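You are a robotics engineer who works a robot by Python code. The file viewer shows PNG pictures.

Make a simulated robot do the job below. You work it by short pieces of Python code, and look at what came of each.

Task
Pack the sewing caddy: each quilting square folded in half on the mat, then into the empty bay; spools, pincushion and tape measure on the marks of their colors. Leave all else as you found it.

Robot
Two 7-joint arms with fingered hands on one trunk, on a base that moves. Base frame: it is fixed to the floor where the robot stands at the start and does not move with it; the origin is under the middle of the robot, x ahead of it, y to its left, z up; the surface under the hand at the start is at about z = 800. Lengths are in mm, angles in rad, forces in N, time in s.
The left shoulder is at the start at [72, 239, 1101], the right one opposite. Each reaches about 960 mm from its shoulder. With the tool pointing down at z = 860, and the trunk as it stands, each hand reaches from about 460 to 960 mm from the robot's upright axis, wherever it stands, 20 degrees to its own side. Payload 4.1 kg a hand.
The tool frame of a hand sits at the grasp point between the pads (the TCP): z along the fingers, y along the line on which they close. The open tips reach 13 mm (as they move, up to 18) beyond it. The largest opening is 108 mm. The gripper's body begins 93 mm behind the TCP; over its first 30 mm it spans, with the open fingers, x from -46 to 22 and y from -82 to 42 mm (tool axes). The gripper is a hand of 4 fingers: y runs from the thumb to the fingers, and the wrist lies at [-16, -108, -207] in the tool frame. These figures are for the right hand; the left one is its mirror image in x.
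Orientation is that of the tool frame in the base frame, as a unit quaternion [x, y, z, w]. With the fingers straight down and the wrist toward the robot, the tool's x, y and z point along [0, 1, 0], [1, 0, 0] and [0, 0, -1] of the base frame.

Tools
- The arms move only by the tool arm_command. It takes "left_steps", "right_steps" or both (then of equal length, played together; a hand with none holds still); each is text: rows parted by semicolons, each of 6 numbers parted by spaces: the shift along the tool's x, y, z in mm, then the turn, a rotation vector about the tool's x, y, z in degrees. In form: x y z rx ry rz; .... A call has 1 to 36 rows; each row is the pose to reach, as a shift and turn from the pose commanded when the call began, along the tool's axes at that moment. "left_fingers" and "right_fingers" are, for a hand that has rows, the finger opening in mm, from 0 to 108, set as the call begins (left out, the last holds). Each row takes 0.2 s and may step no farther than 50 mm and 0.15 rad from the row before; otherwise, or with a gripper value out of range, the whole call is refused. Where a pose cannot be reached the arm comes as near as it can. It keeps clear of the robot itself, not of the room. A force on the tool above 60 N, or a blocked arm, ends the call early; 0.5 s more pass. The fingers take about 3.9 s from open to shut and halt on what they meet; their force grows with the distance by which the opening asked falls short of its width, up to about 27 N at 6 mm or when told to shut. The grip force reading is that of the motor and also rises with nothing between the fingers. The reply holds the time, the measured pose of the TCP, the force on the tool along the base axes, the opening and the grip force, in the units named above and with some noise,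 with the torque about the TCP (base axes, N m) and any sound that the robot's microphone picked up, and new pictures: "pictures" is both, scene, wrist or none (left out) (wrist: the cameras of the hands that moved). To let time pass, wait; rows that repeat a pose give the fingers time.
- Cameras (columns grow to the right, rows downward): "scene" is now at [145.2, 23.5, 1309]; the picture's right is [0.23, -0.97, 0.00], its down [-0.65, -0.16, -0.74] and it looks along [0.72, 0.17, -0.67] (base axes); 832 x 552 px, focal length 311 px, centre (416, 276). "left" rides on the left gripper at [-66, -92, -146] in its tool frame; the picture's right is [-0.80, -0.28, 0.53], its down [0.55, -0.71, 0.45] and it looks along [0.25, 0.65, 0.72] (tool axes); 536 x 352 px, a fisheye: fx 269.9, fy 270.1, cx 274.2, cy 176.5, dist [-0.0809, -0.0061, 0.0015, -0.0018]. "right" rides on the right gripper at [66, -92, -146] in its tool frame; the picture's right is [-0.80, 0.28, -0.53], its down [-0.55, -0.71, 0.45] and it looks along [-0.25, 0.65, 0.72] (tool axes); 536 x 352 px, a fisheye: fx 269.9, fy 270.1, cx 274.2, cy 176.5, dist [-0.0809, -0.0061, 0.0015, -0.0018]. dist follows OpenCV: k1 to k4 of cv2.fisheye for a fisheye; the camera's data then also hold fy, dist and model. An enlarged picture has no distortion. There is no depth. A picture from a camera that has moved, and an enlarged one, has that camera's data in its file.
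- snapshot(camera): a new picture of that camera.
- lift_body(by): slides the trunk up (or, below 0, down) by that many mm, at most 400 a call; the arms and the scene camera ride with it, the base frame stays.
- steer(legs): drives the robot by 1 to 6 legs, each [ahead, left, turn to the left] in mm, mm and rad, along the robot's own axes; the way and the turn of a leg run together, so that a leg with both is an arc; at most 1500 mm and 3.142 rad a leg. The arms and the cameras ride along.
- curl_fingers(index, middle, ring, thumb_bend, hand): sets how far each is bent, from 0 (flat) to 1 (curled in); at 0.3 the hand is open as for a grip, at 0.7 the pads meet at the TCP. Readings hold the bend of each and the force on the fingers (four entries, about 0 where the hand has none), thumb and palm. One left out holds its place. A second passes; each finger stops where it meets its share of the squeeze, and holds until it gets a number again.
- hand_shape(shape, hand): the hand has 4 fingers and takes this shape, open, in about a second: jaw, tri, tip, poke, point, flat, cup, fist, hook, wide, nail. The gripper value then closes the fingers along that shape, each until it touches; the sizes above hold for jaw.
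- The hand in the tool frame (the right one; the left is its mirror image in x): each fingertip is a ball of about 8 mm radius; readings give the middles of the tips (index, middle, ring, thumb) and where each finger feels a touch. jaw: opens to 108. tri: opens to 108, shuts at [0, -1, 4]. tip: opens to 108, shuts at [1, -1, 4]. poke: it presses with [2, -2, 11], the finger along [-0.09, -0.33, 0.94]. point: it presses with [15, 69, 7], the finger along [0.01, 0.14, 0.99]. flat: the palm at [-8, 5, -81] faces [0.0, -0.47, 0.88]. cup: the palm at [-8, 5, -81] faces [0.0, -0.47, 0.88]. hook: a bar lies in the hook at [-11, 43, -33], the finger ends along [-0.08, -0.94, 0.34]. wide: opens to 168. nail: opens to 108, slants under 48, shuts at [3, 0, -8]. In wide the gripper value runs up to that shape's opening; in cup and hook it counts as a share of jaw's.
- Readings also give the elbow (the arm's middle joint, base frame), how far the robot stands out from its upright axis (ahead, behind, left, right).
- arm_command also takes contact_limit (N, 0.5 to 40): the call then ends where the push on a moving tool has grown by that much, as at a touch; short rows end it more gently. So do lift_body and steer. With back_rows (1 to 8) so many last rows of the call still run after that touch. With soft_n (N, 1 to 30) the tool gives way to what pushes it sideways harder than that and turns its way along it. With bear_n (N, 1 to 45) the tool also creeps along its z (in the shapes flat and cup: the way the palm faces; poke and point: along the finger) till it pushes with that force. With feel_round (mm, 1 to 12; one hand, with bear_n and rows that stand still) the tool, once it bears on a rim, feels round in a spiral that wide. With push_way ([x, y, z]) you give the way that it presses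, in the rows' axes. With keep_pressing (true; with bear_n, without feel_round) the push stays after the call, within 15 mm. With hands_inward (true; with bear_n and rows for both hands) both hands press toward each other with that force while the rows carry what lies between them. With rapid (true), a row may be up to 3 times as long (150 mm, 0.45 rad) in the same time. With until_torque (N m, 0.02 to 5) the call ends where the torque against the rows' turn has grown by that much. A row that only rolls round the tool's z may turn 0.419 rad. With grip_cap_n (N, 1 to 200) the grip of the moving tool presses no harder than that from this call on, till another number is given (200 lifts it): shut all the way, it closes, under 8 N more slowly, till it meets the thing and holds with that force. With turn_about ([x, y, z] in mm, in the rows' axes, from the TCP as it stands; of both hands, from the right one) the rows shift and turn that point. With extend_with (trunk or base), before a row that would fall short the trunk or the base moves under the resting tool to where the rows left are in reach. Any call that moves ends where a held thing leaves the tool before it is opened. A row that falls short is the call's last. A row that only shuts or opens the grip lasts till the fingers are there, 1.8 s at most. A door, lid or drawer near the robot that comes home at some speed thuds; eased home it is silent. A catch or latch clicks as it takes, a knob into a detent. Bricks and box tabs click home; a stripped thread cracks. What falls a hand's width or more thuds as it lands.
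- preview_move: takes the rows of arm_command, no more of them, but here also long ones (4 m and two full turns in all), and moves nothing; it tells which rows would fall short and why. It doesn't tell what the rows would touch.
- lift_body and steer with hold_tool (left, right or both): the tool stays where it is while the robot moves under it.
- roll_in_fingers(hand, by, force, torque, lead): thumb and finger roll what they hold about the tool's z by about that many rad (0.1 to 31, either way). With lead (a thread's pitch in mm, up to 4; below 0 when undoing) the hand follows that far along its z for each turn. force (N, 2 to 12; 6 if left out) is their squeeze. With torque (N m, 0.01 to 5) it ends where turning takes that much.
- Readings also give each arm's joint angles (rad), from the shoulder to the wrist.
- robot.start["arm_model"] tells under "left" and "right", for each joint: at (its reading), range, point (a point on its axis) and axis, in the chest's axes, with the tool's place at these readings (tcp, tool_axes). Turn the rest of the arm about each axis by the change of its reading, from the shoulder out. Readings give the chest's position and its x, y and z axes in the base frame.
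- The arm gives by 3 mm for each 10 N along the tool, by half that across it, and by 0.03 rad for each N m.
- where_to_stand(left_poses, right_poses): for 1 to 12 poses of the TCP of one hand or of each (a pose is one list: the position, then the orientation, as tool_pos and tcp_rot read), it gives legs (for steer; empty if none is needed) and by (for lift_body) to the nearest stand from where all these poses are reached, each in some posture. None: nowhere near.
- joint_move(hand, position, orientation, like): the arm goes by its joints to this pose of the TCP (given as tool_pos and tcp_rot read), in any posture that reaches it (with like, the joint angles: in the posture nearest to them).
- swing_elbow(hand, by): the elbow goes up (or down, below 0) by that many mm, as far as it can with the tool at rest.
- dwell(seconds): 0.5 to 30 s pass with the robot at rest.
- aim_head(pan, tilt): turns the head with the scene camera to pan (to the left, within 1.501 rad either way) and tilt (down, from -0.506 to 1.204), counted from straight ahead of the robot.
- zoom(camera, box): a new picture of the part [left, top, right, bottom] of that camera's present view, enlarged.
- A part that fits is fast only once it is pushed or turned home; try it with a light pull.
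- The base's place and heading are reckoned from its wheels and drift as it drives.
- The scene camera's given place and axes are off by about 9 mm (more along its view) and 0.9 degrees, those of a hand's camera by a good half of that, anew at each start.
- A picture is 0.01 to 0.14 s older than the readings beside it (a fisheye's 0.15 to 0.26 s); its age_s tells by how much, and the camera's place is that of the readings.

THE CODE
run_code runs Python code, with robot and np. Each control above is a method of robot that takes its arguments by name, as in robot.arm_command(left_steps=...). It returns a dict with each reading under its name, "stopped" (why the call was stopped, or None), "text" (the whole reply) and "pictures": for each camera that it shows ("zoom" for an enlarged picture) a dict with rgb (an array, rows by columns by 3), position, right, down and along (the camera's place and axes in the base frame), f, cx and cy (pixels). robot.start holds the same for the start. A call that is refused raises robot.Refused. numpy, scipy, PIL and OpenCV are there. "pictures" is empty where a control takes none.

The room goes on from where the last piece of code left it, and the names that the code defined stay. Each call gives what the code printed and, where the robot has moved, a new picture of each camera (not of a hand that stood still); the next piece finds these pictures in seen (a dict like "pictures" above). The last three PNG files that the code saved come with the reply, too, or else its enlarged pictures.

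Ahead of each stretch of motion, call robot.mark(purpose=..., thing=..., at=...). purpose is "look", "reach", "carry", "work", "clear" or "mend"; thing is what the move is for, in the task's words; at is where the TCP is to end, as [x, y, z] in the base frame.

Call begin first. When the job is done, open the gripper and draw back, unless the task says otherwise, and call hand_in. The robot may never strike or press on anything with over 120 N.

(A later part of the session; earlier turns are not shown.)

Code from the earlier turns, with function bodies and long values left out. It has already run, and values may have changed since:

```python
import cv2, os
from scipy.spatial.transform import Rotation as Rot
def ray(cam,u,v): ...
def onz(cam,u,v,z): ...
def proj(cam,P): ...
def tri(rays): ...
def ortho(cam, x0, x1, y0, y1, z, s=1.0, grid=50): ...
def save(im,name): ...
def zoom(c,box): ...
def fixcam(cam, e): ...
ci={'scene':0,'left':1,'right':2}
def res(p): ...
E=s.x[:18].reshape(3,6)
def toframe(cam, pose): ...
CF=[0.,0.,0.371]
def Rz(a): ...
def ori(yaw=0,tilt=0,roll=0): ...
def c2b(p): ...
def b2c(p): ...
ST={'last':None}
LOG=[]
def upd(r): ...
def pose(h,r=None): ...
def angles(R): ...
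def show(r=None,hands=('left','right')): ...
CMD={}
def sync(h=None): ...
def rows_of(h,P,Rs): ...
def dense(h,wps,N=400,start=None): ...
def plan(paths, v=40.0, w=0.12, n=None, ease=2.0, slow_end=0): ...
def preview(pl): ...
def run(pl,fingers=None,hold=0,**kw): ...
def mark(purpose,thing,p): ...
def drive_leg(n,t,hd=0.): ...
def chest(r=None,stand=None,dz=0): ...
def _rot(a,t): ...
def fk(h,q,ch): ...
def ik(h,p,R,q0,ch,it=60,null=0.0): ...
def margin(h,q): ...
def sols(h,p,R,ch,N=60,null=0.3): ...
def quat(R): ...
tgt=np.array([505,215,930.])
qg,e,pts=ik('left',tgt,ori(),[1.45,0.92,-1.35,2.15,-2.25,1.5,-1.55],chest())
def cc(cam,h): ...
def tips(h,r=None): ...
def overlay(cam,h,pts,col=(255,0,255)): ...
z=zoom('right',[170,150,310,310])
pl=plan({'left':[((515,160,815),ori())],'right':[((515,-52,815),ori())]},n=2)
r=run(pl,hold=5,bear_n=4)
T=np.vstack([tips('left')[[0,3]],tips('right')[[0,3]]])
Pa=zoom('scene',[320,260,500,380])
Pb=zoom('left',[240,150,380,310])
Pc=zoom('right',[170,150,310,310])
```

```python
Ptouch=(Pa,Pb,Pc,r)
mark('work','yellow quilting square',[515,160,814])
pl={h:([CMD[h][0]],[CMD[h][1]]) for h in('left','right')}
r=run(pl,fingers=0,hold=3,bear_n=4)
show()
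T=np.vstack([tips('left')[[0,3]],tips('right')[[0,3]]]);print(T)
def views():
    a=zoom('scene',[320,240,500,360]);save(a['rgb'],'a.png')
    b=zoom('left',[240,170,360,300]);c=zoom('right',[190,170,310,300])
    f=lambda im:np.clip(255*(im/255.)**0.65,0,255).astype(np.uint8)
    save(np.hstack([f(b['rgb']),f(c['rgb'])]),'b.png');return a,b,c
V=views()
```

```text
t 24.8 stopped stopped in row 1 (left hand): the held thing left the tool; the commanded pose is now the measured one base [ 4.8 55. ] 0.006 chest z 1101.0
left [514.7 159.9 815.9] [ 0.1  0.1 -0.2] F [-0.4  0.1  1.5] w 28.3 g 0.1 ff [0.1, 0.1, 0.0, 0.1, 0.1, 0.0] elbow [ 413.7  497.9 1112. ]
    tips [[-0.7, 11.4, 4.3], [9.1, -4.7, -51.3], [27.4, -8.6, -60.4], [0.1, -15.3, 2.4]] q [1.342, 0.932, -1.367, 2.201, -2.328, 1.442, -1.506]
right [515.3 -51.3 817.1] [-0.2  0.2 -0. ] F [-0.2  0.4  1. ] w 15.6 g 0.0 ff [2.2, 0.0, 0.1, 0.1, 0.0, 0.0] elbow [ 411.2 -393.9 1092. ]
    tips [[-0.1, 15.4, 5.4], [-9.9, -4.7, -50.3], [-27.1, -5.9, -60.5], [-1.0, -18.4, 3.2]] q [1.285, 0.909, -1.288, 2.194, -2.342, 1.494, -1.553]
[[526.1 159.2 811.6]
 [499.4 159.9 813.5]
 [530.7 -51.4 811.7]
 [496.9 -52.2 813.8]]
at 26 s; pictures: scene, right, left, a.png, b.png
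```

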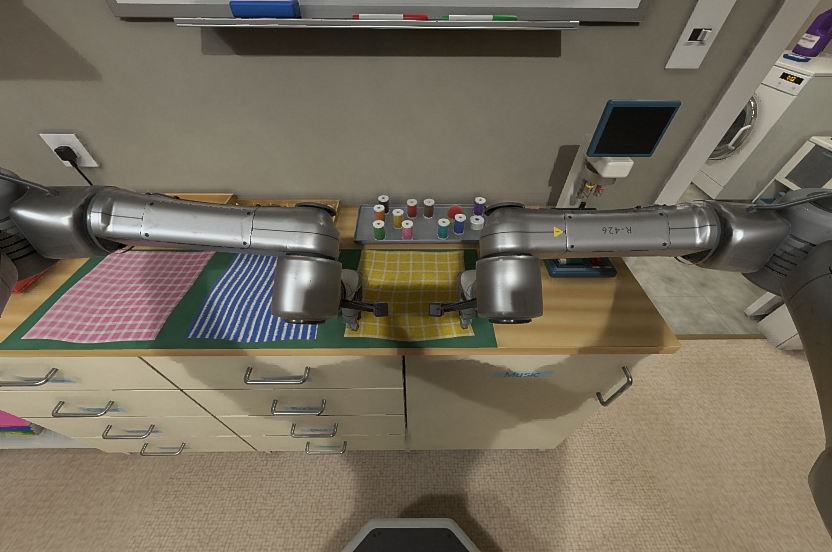

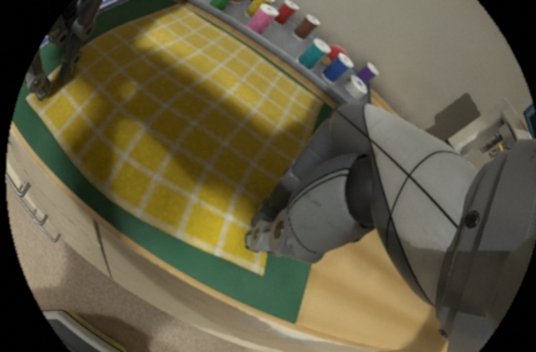

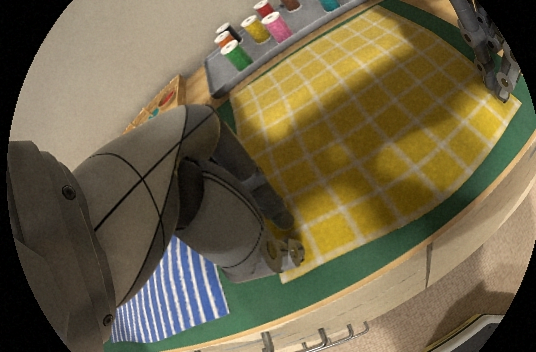

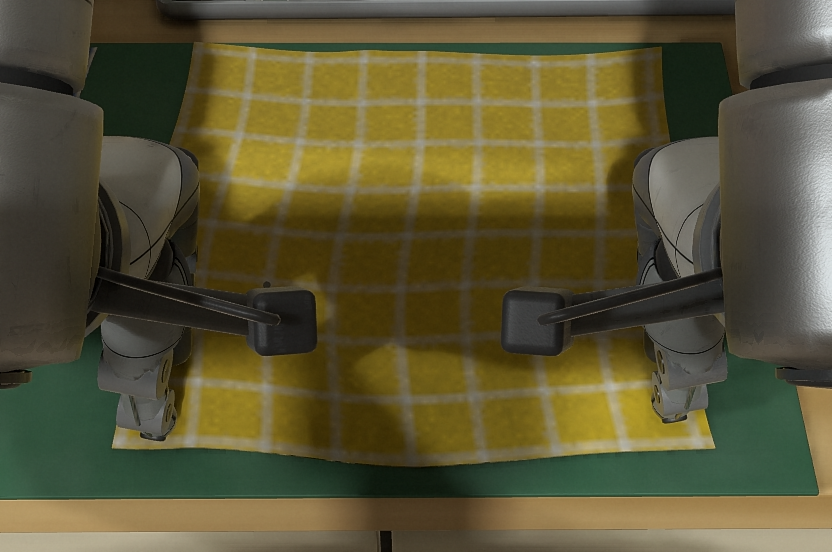

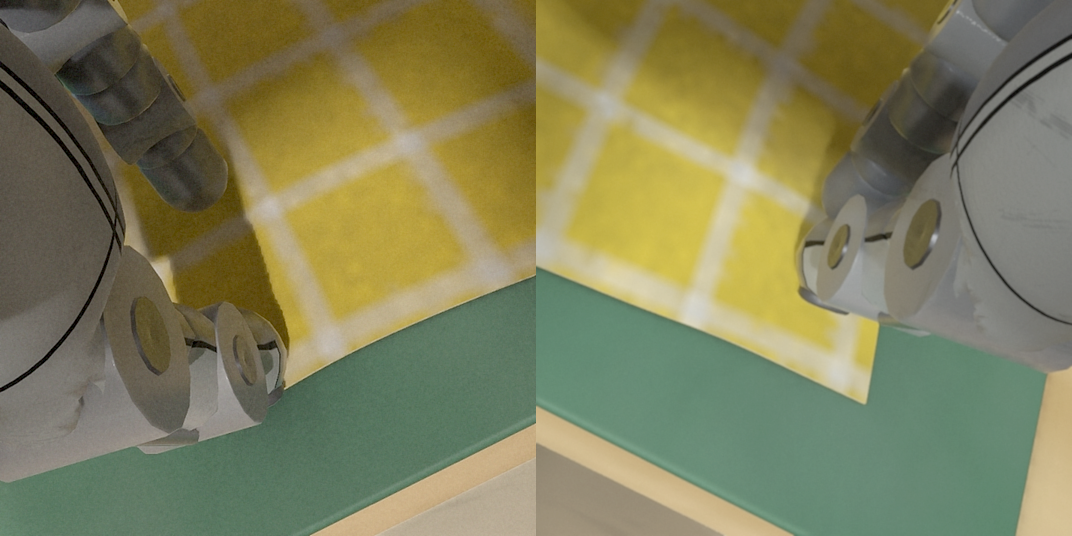

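```python
print(LOG[-1][2]['text'])
s_=robot.snapshot(camera='left');print(s_.keys())
r=upd(robot.dwell(seconds=0.5));show()
T=np.vstack([tips('left')[[0,3]],tips('right')[[0,3]]]);print(T)
V=views()
```

```text
time_s: 24.8
left_tool_pos: [421.7, 335.6, 815.9]
left_tcp_rot: [0.564, 0.826, 0.0, 0.002]
left_force: [-0.4, 0.0, 1.5]
left_moment: [-0.09, -0.63, 0.02]
left_gripper_width: 28.3
left_grip_force: 0.1
left_shape: tip
left_bend: [0.67, 0.93, 0.95, 0.41]
left_finger forces: [0.1, 0.1, 0.0, 0.1, 0.1, 0.0]
left_fingertips: [[-0.7, 11.4, 4.3], [9.1, -4.7, -51.3], [27.4, -8.6, -60.4], [0.1, -15.3, 2.4]]
left_joint angles: [1.342, 0.932, -1.367, 2.201, -2.328, 1.442, -1.506]
left_elbow: [205.0, 614.0, 1112.0]
right_tool_pos: [498.8, 139.0, 817.1]
right_tcp_rot: [0.566, 0.825, 0.001, 0.001]
right_force: [-0.3, 0.3, 1.0]
right_moment: [0.11, -0.24, -0.16]
right_gripper_width: 15.6
right_grip_force: 0.0
right_shape: tip
right_bend: [0.63, 0.93, 0.95, 0.63]
right_finger forces: [2.2, 0.0, 0.1, 0.1, 0.0, 0.0]
right_fingertips: [[-0.1, 15.4, 5.4], [-9.9, -4.7, -50.3], [-27.1, -5.9, -60.5], [-1.0, -18.4, 3.2]]
right_touch: [[2.2, 18.3, 13.3], -, -, -]
right_joint angles: [1.285, 0.909, -1.288, 2.194, -2.342, 1.494, -1.553]
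right_elbow: [526.0, -218.0, 1092.0]
left joints allow a turn about the tool's z of: [1.047, -5.061]
right joints allow a turn about the tool's z of: [5.061, -1.047]
trunk travel left (down, up): [-608.0, 332.0]
robot x, y, heading: [-15.5, 53.0, 0.377]
stands out: [560.0, 290.0, 520.0, 510.0]
chest position: [-13.9, 50.5, 1101.0]
chest axes: [[0.9325, 0.3611, -0.0037], [-0.3611, 0.9325, 0.0002], [0.0035, 0.0011, 1.0]]
head pan, tilt: [0.0, 0.799]
stopped in row 1 (left hand): the held thing left the tool; the commanded pose is now the measured one
dict_keys(['stopped', 'text', 'taken', 'pictures'])
t 28.6 stopped None base [ 4.8 55. ] 0.006 chest z 1101.0
left [515.5 160.1 816.8] [ 0.2  0.3 -0.2] F [ 0.5 -0.4  4.3] w 0.0 g 26.7 ff [0.0, 0.1, 0.1, 0.0, 0.0, 0.0] elbow [ 412.7  498.3 1113. ]
    tips [[-1.6, 7.9, 5.0], [8.8, -3.0, -63.2], [27.4, -4.0, -71.0], [-2.2, -0.5, 2.5]] q [1.344, 0.934, -1.365, 2.201, -2.33, 1.443, -1.506]
right [515.1 -51.  817.4] [-0.1  0.1  0.1] F [-1.6 -0.9  0.5] w 0.0 g 26.9 ff [0.1, 0.1, 0.0, 0.0, 0.0, 0.0] elbow [ 411.2 -393.9 1092. ]
    tips [[2.1, 2.0, 4.2], [-10.2, -2.8, -64.4], [-27.1, -4.7, -71.1], [1.0, -5.8, 4.3]] q [1.285, 0.909, -1.288, 2.194, -2.339, 1.494, -1.555]
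[[523.4 158.5 811.8]
 [515.  157.9 814.3]
 [517.1 -48.9 813.2]
 [509.3 -50.  813.1]]
at 30 s; pictures: scene, left, a.png, b.png
```

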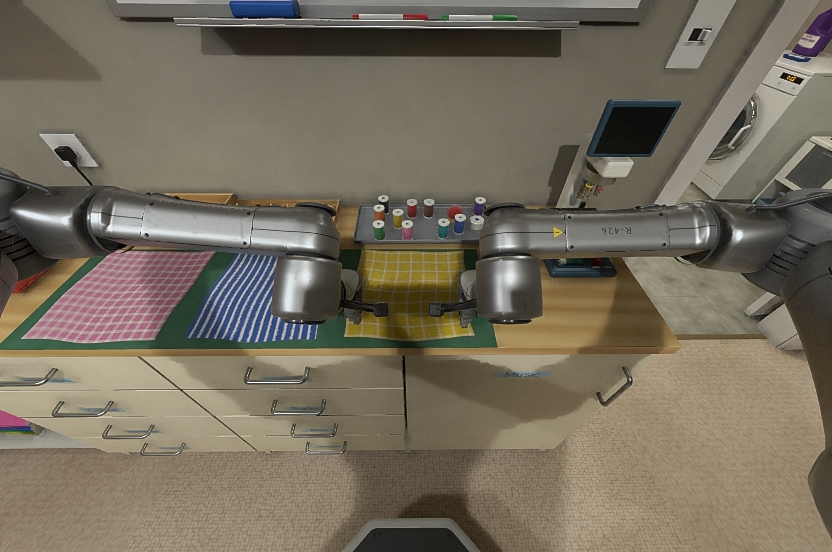

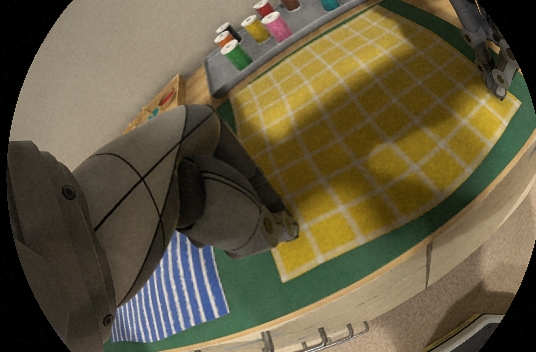

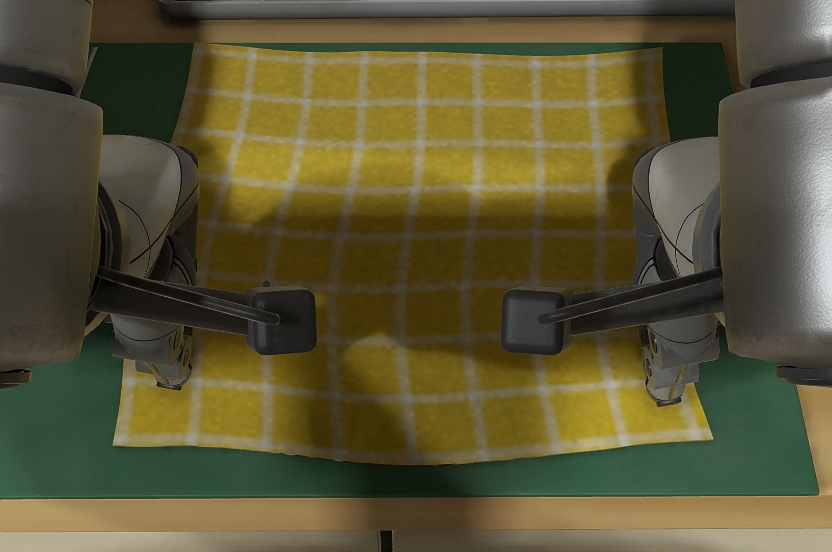

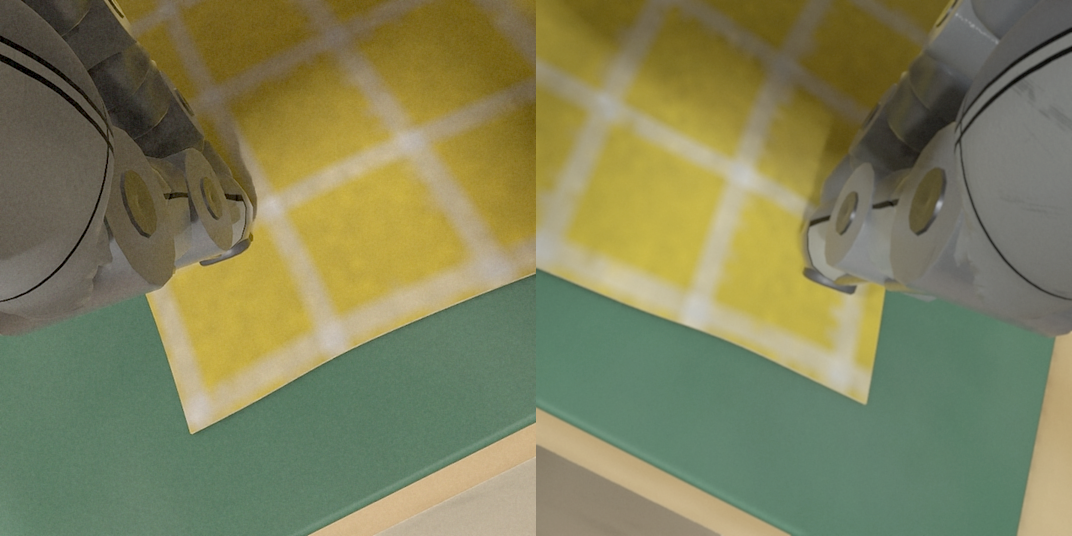

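```python
sync()
mark('work','yellow quilting square',[515,160,832])
pl=plan({'left':[((515,160,832),ori())],'right':[((515,-52,832),ori())]},n=2)
r=run(pl,hold=1);show()
V=views()
```

```text
t 31.1 stopped None base [ 4.8 55. ] 0.006 chest z 1100.9
left [514.9 160.5 829.7] [ 0.1  0.1 -0.1] F [-0.6  1.  -1.4] w 0.0 g 2.4 ff [0.0, 0.1, 0.0, 0.0, 0.0, 0.0] elbow [ 412.2  499.6 1122. ]
    tips [[-0.3, 6.4, 5.2], [8.3, -2.4, -66.4], [26.5, -5.2, -72.5], [-1.9, -3.8, 2.6]] q [1.365, 0.944, -1.351, 2.206, -2.292, 1.452, -1.515]
right [515.5 -52.  831.4] [-0.1  0.1  0.1] F [-0.4 -0.  -1.4] w 0.0 g 6.7 ff [0.1, 0.1, 0.1, 0.0, 0.0, 0.0] elbow [ 411.4 -396.1 1102. ]
    tips [[2.4, 5.4, 4.8], [-9.9, -4.2, -56.1], [-26.9, -7.7, -65.3], [0.3, -8.1, 3.9]] q [1.306, 0.923, -1.271, 2.203, -2.306, 1.503, -1.562]
at 31 s; pictures: scene, right, left, a.png, b.png
```

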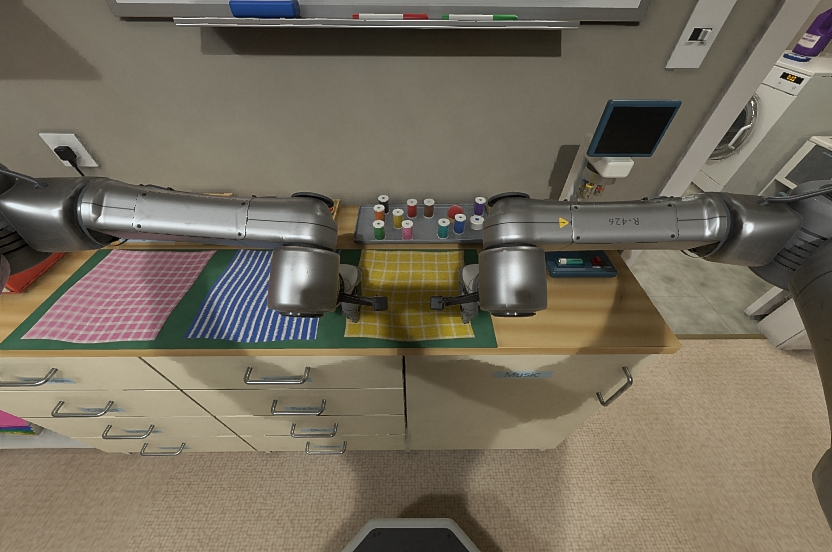

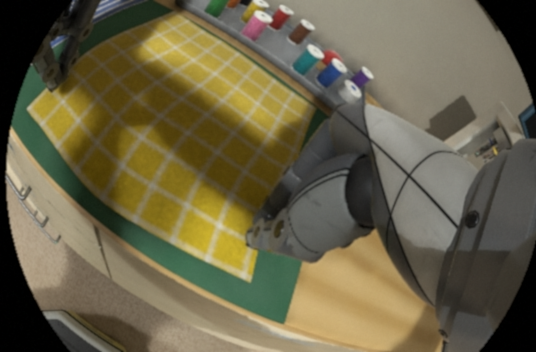

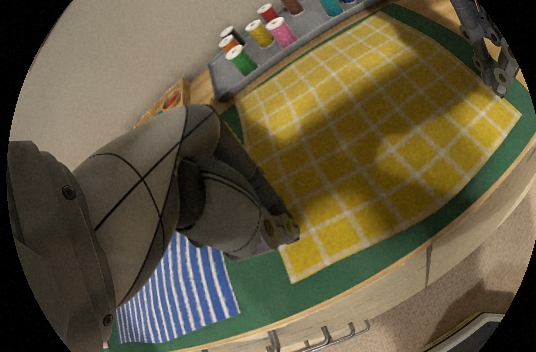

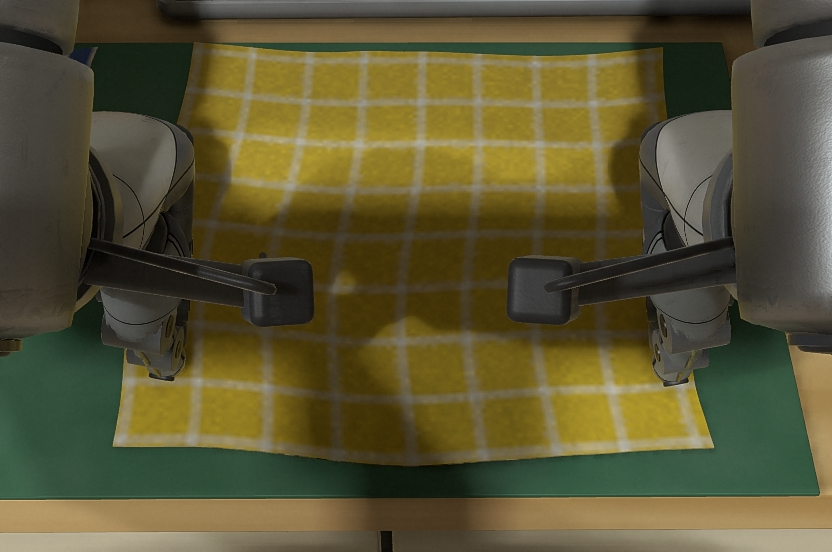

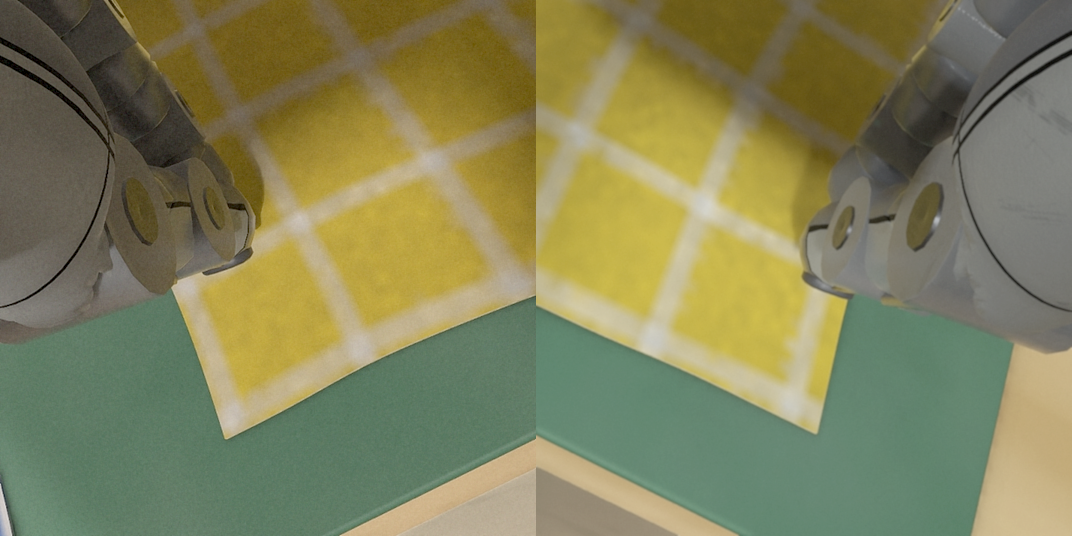

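```python
mark('mend','yellow quilting square',[523,158,822])
pl=plan({'left':[((523,158,823),ori(0,1.3))],'right':[((523,-50,823),ori(0,1.3))]},n=6)
r=run(pl,fingers=56,hold=5);show()
T=np.vstack([tips('left')[[0,3]],tips('right')[[0,3]]]);print(T)
V=views()
```

```text
t 33.6 stopped None base [ 4.8 55. ] 0.006 chest z 1100.9
left [521.9 158.  820.4] [ 0.1  0.8 -0.2] F [-1.4  1.  -0.1] w 59.1 g 0.1 ff [0.0, 0.0, 0.1, 0.0, 0.0, 0.0] elbow [ 414.2  496.6 1115. ]
    tips [[0.2, 35.9, 6.0], [8.9, -4.0, -51.1], [26.6, -7.5, -60.7], [3.1, -36.3, 3.5]] q [1.353, 0.929, -1.361, 2.189, -2.33, 1.442, -1.513]
right [523.  -50.  822.1] [-0.1  1.2  0. ] F [-0.2  0.4  0.9] w 59.1 g 0.0 ff [0.0, 0.0, 0.1, 0.0, 0.0, 0.0] elbow [ 412.8 -392.4 1095. ]
    tips [[0.7, 36.3, 5.2], [-9.8, -4.2, -51.5], [-27.7, -7.1, -60.3], [-3.0, -36.1, 2.4]] q [1.293, 0.909, -1.285, 2.187, -2.347, 1.492, -1.559]
[[557.9 158.3 814.9]
 [485.7 161.1 816.4]
 [559.5 -49.4 817.7]
 [487.  -53.  818.9]]
at 34 s; pictures: scene, right, left, a.png, b.png
```

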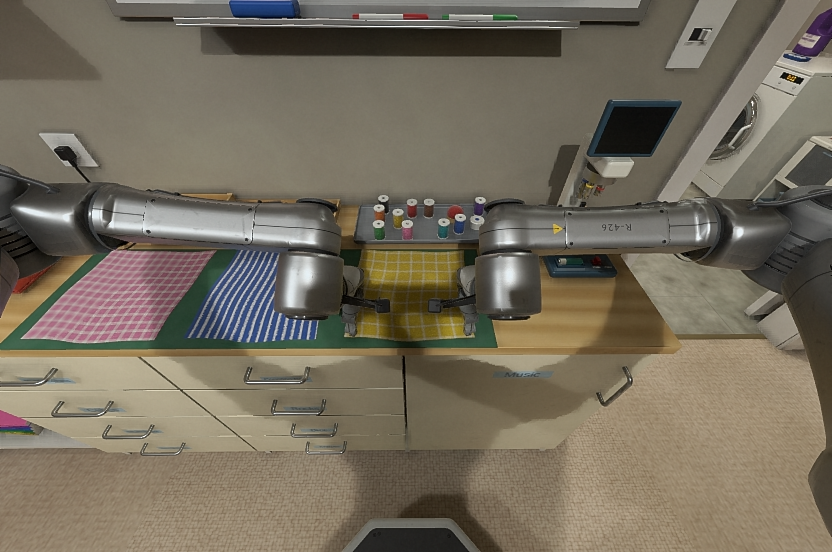

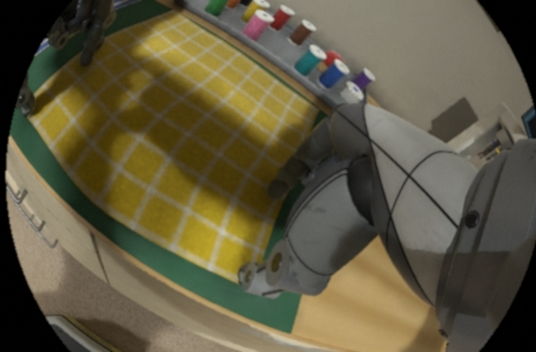

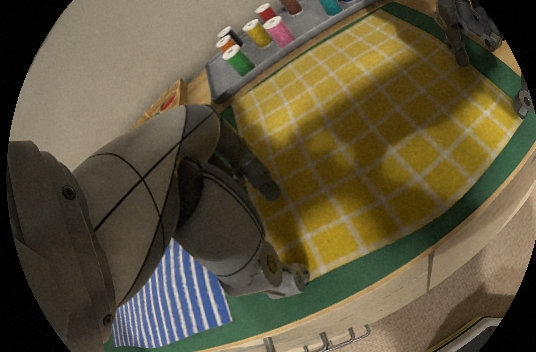

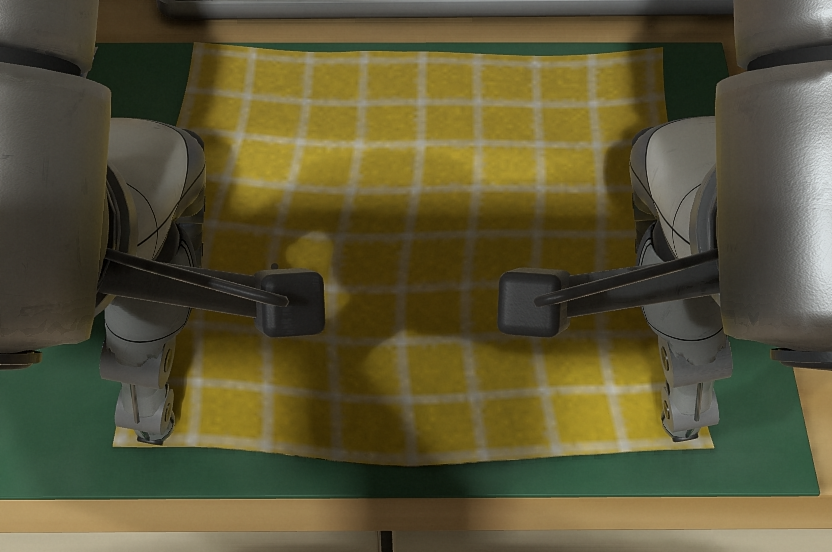

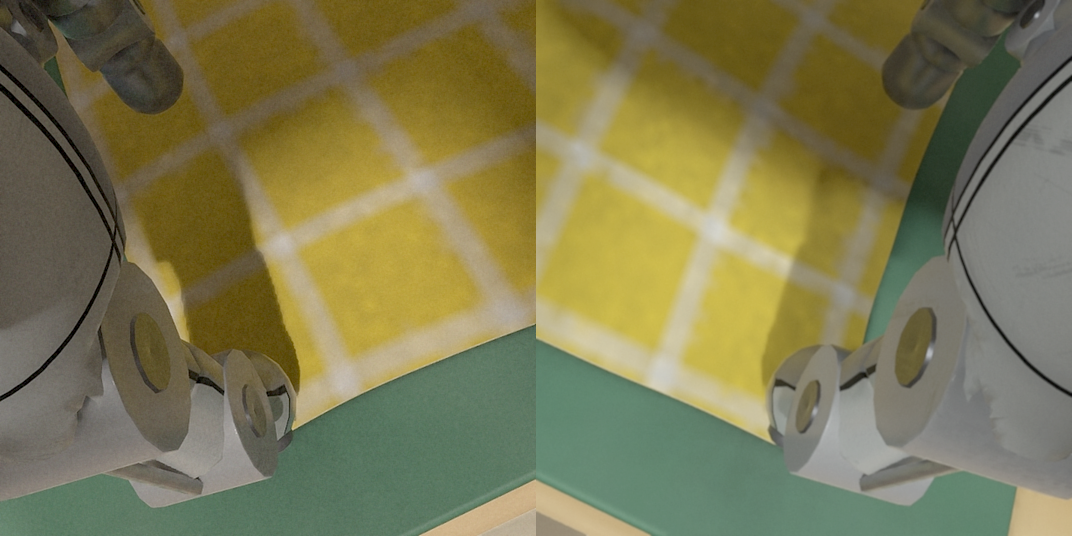

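```python
mark('work','yellow quilting square',[525,158,815])
pl=plan({'left':[((525,158,819),ori(0,2.5)),((525,158,814),ori(0,2.5))],'right':[((525,-50,819),ori(0,2.5)),((525,-50,814),ori(0,2.5))]},n=3)
r=run(pl,hold=2);show();print([ (k,r[k]) for k in r if 'touch' in k or 'moment' in k])
T=np.vstack([tips('left')[[0,3]],tips('right')[[0,3]]]);print(T)
V=views()
```

```text
t 35.1 stopped None base [ 4.8 55. ] 0.006 chest z 1101.1
left [524.  158.2 816.3] [ 0.1  1.5 -0.1] F [-1.   3.4 13.5] w 58.9 g 0.0 ff [0.0, 0.1, 0.1, 0.1, 3.9, 0.0] elbow [ 415.2  496.2 1111. ]
    tips [[0.2, 35.9, 6.0], [8.9, -4.0, -51.1], [26.6, -7.5, -60.7], [3.1, -35.6, 1.8]] q [1.344, 0.925, -1.368, 2.183, -2.353, 1.436, -1.511]
right [525.  -49.9 817.5] [ 0.   2.1 -0.1] F [-0.2 -1.  10.6] w 59.3 g 0.2 ff [0.1, 0.0, 0.0, 0.0, 0.0, 0.0] elbow [ 412.8 -392.4 1091. ]
    tips [[0.7, 36.3, 5.2], [-9.8, -4.2, -51.5], [-27.7, -7.1, -60.3], [-3.0, -36.1, 2.4]] q [1.285, 0.904, -1.293, 2.182, -2.375, 1.487, -1.557]
[('left_moment', [-0.46, 0.19, -0.24]), ('left_touch', [None, None, None, [-0.3, -40.0, 11.5]]), ('right_moment', [-0.1, 0.33, -0.02])]
[[560.  158.4 811.2]
 [488.5 161.2 813.6]
 [561.5 -49.2 813.7]
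 [489.  -53.  813.8]]
at 35 s; pictures: scene, right, left, a.png, b.png
```

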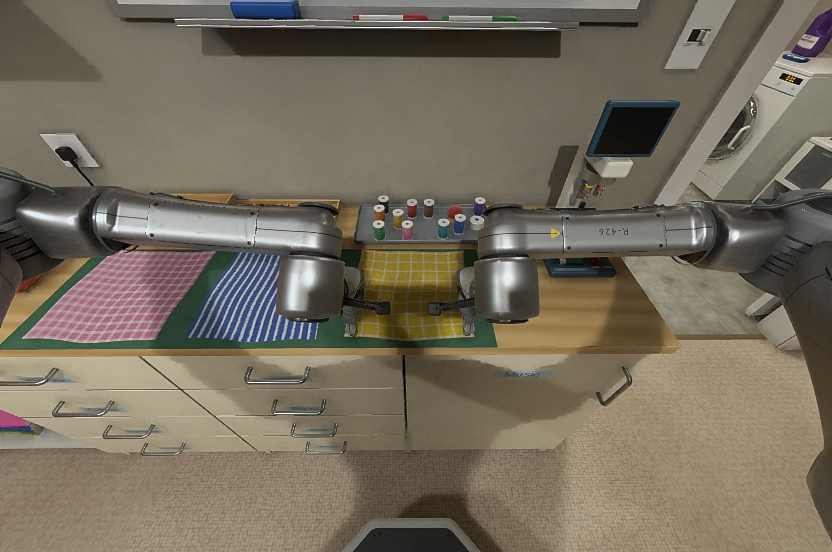

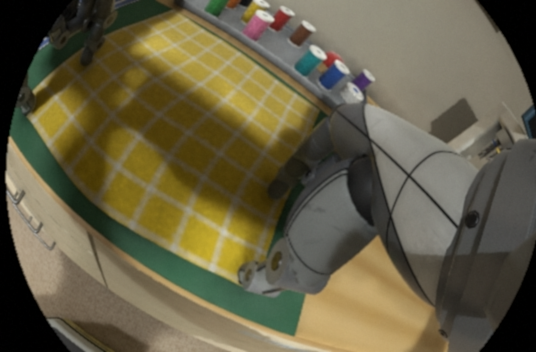

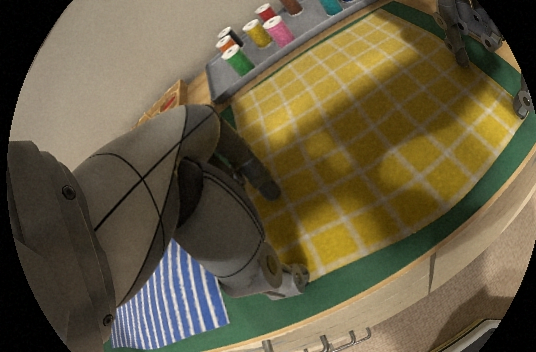

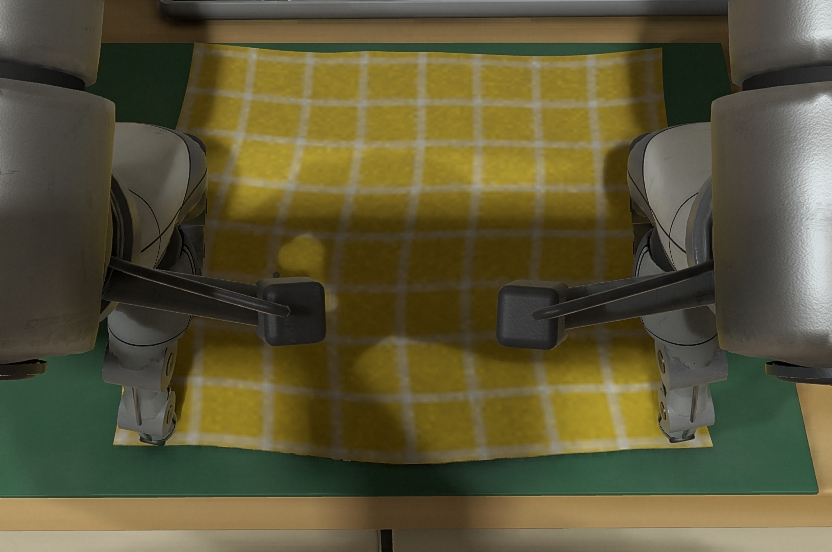

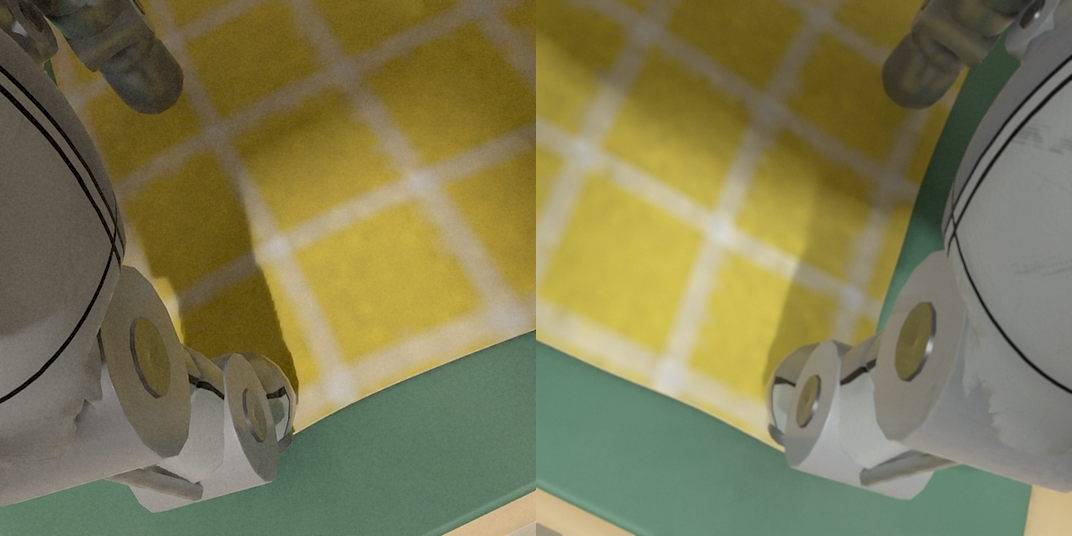

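```python
mark('work','yellow quilting square',[525,158,815])
def still(hands=('left','right')): return {h:([CMD[h][0]],[CMD[h][1]]) for h in hands}
r=run(still(),fingers=24,hold=1);show();print([ (k,r[k]) for k in r if 'touch' in k or 'moment' in k])
T=np.vstack([tips('left')[[0,3]],tips('right')[[0,3]]]);print(T,CMD['left'][0],CMD['right'][0])
V=views()
```

```text
t 37.6 stopped None base [ 5. 55.] 0.006 chest z 1101.1
left [526.6 157.6 816. ] [ 0.   2.4 -0.2] F [ 4.3 -0.3 11.2] w 24.3 g 0.1 ff [0.2, 0.1, 0.0, 0.0, 8.3, 0.0] elbow [ 414.8  495.3 1111. ]
    tips [[-0.4, 19.4, 3.9], [10.4, -4.1, -51.7], [26.6, -7.5, -60.7], [0.1, -16.0, 1.7]] q [1.342, 0.923, -1.37, 2.189, -2.372, 1.44, -1.503]
right [526.9 -49.4 816.8] [-0.1  2.6  0.1] F [3.  1.1 6.7] w 22.6 g 0.1 ff [0.0, 0.0, 0.0, 0.0, 1.0, 0.0] elbow [ 413.2 -391.4 1091. ]
    tips [[0.2, 22.4, 4.5], [-9.0, -3.9, -50.7], [-27.5, -7.4, -59.8], [0.0, -16.0, 3.0]] q [1.283, 0.902, -1.293, 2.187, -2.391, 1.491, -1.548]
[('left_moment', [-0.22, -0.34, -0.13]), ('left_touch', [None, None, None, [-4.6, -19.3, 11.5]]), ('right_moment', [0.08, -0.1, -0.16]), ('right_touch', [None, None, None, [4.0, -19.5, 13.3]])]
[[546.1 157.2 812.9]
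 [510.7 157.7 813.6]
 [549.5 -49.2 813.3]
 [511.1 -49.4 813.1]] [525. 158. 814.] [525. -50. 814.]
at 38 s; pictures: scene, right, left, a.png, b.png
```

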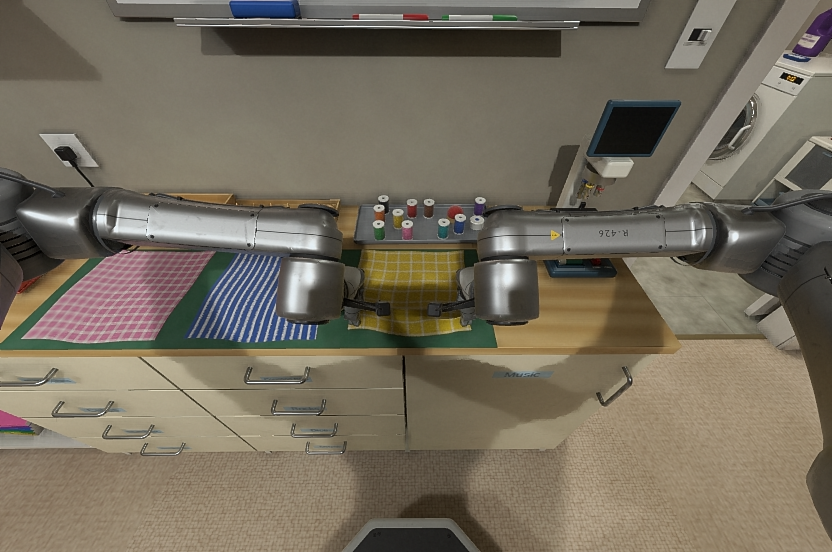

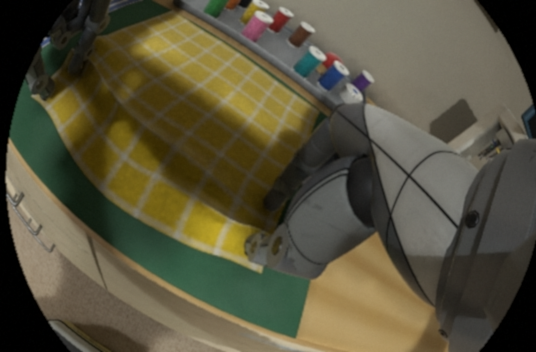

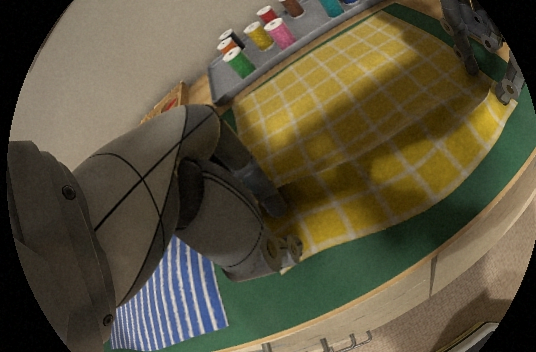

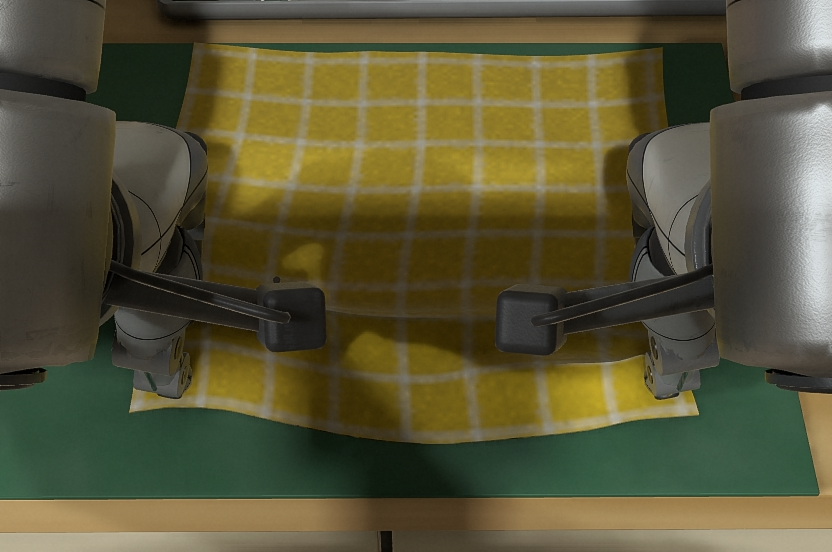

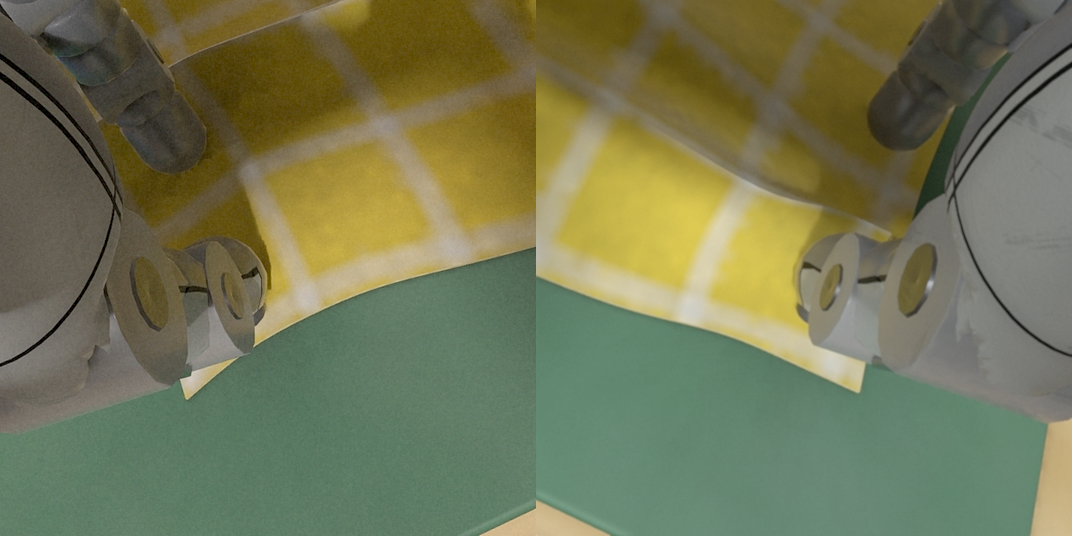

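```python
Vhalf=V
r=run(still(),fingers=0,hold=2);show();print([ (k,r[k]) for k in r if 'touch' in k or 'moment' in k])
T=np.vstack([tips('left')[[0,3]],tips('right')[[0,3]]]);print(T,CMD['left'][0],CMD['right'][0])
V=views()
a=zoom('left',[470,40,536,120]);b=zoom('right',[15,30,110,110]);save(np.hstack([a['rgb'],b['rgb']]),'c.png')
```

```text
t 43.5 stopped None base [ 4.8 55. ] 0.006 chest z 1101.0
left [521.9 158.1 817.4] [-0.2  1.9 -0.1] F [-7.4  2.5 14.7] w 0.0 g 26.8 ff [0.0, 0.1, 0.1, 0.1, 0.0, 0.0] elbow [ 414.2  496.6 1111. ]
    tips [[-2.5, 0.2, 2.5], [10.6, -2.7, -64.5], [27.0, -4.3, -71.2], [-0.8, -8.9, 5.2]] q [1.344, 0.925, -1.37, 2.19, -2.36, 1.438, -1.51]
right [524.2 -49.7 816.8] [ 0.   2.6 -0. ] F [-1.9 -0.7  6.8] w 0.0 g 27.4 ff [0.0, 0.0, 0.0, 0.1, 0.1, 0.0] elbow [ 412.8 -392.4 1090. ]
    tips [[2.7, 3.0, 3.6], [-8.9, -3.0, -63.6], [-27.1, -5.4, -72.4], [1.6, -9.5, 2.8]] q [1.281, 0.902, -1.295, 2.187, -2.389, 1.491, -1.55]
[('left_moment', [-0.13, -0.14, -0.23]), ('right_moment', [0.1, 0.01, -0.11])]
[[522.2 155.6 814.9]
 [513.2 157.4 811.9]
 [527.4 -47.  813.3]
 [514.9 -48.1 813.6]] [521.9 158.1 817.4] [525. -50. 814.]
at 45 s; pictures: scene, right, left, a.png, b.png, c.png
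```

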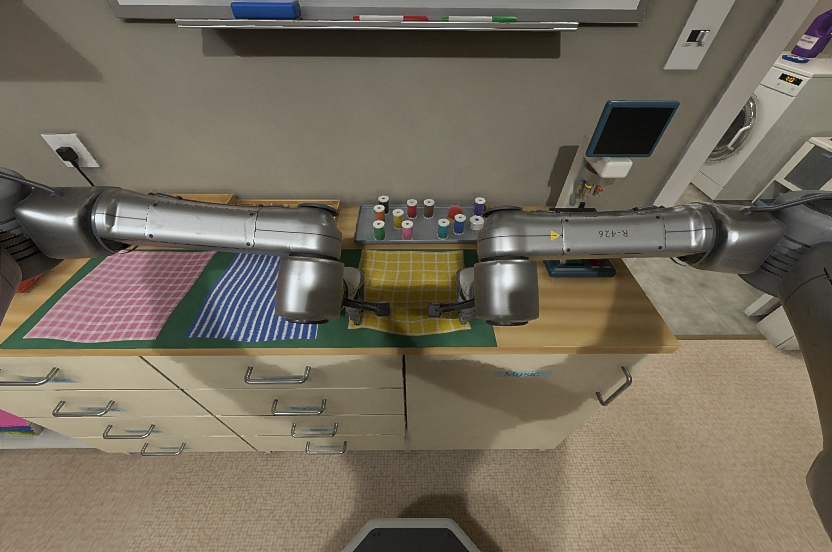

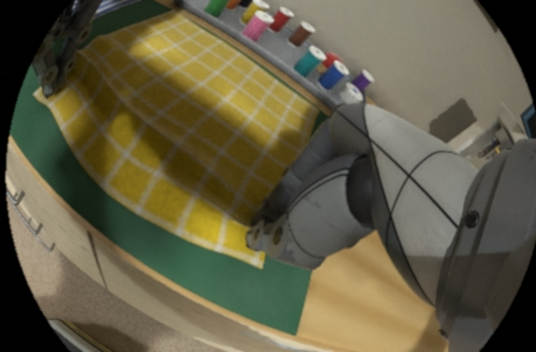

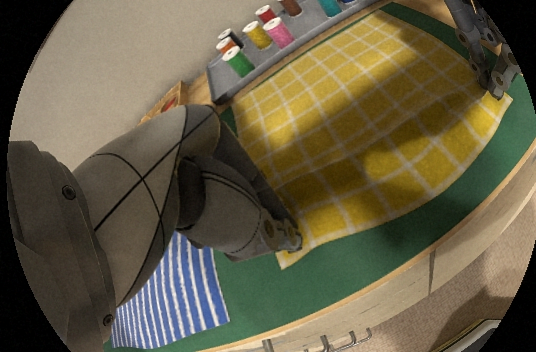

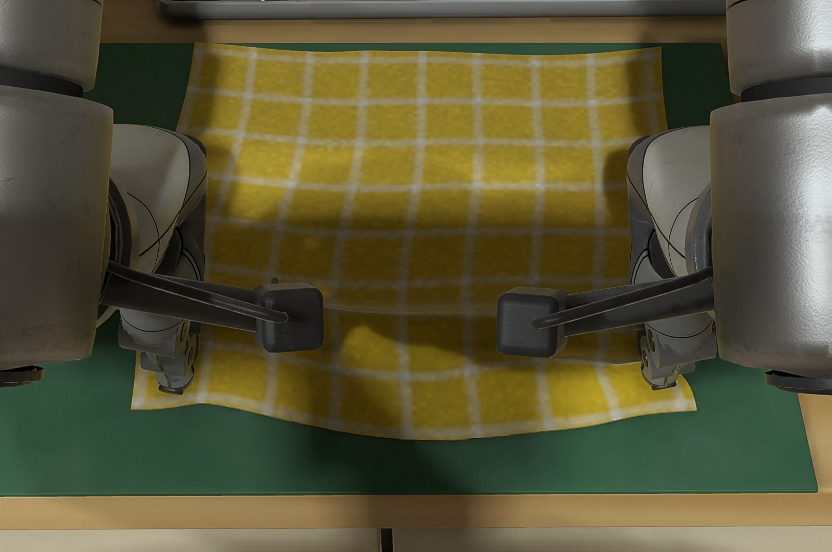

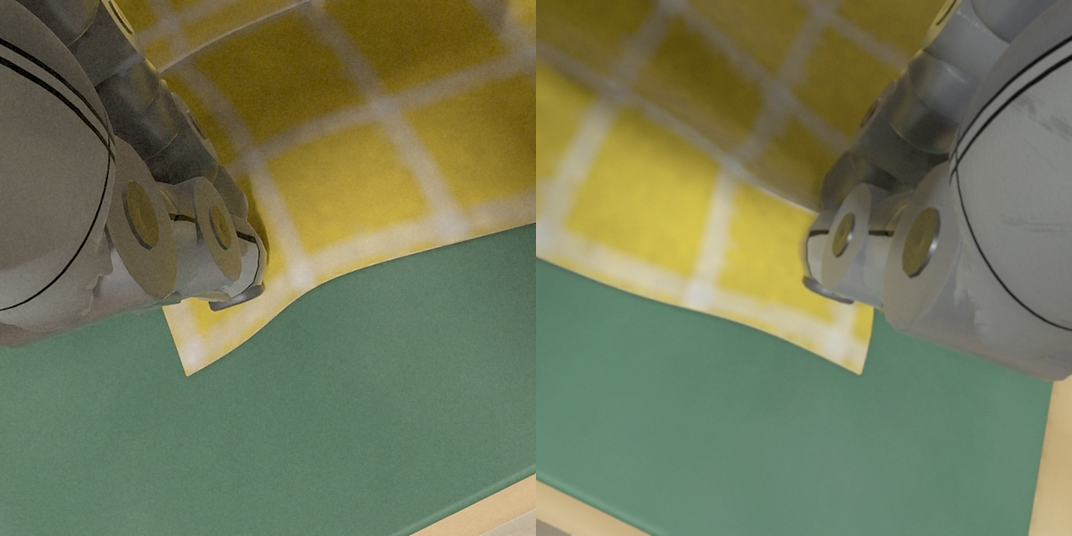

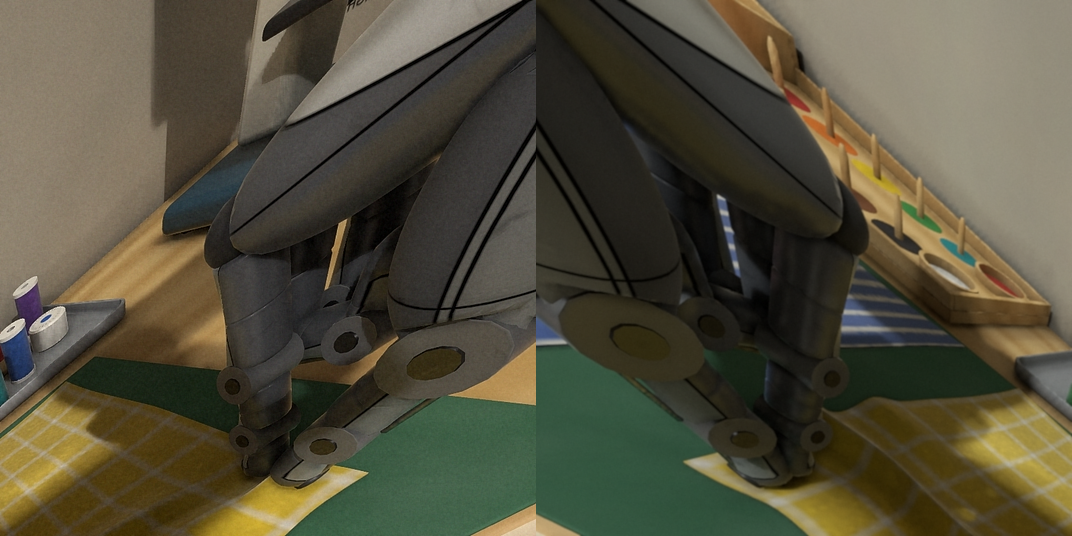

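```python
CMD['left']=(np.array([525,158,814.]),ori(0,2.5))
mark('work','yellow quilting square',[525,158,838])
pl=plan({'left':[((525,158,838),ori(0,2.5))],'right':[((525,-50,838),ori(0,2.5))]},n=3)
r=run(pl,hold=1);show()
V=views()
def sideviews():
    a=zoom('left',[470,40,536,120]);b=zoom('right',[15,30,110,110]);save(np.hstack([a['rgb'],b['rgb']]),'c.png');return a,b
SV=sideviews()
```

```text
t 47.0 stopped None base [ 4.8 55. ] 0.006 chest z 1100.9
left [524.6 158.5 835.9] [-0.1  2.2 -0. ] F [0.3 1.2 0. ] w 0.0 g 3.5 ff [0.0, 0.0, 0.0, 0.0, 0.0, 0.0] elbow [ 413.7  497.9 1124. ]
    tips [[-2.0, 5.2, 2.9], [10.1, -3.8, -55.9], [26.8, -7.2, -65.1], [-1.3, -7.6, 4.4]] q [1.375, 0.941, -1.347, 2.204, -2.321, 1.457, -1.515]
right [525.5 -50.  837.7] [-0.1  2.6  0. ] F [-0.7 -0.2 -1.6] w 0.0 g 18.8 ff [0.1, 0.0, 0.0, 0.0, 0.0, 0.0] elbow [ 412.5 -393.3 1105. ]
    tips [[1.2, 3.9, 4.0], [-8.4, -2.8, -61.9], [-26.5, -5.7, -69.2], [1.0, -6.1, 3.3]] q [1.318, 0.92, -1.271, 2.203, -2.339, 1.51, -1.555]
at 47 s; pictures: scene, right, left, a.png, b.png, c.png
```

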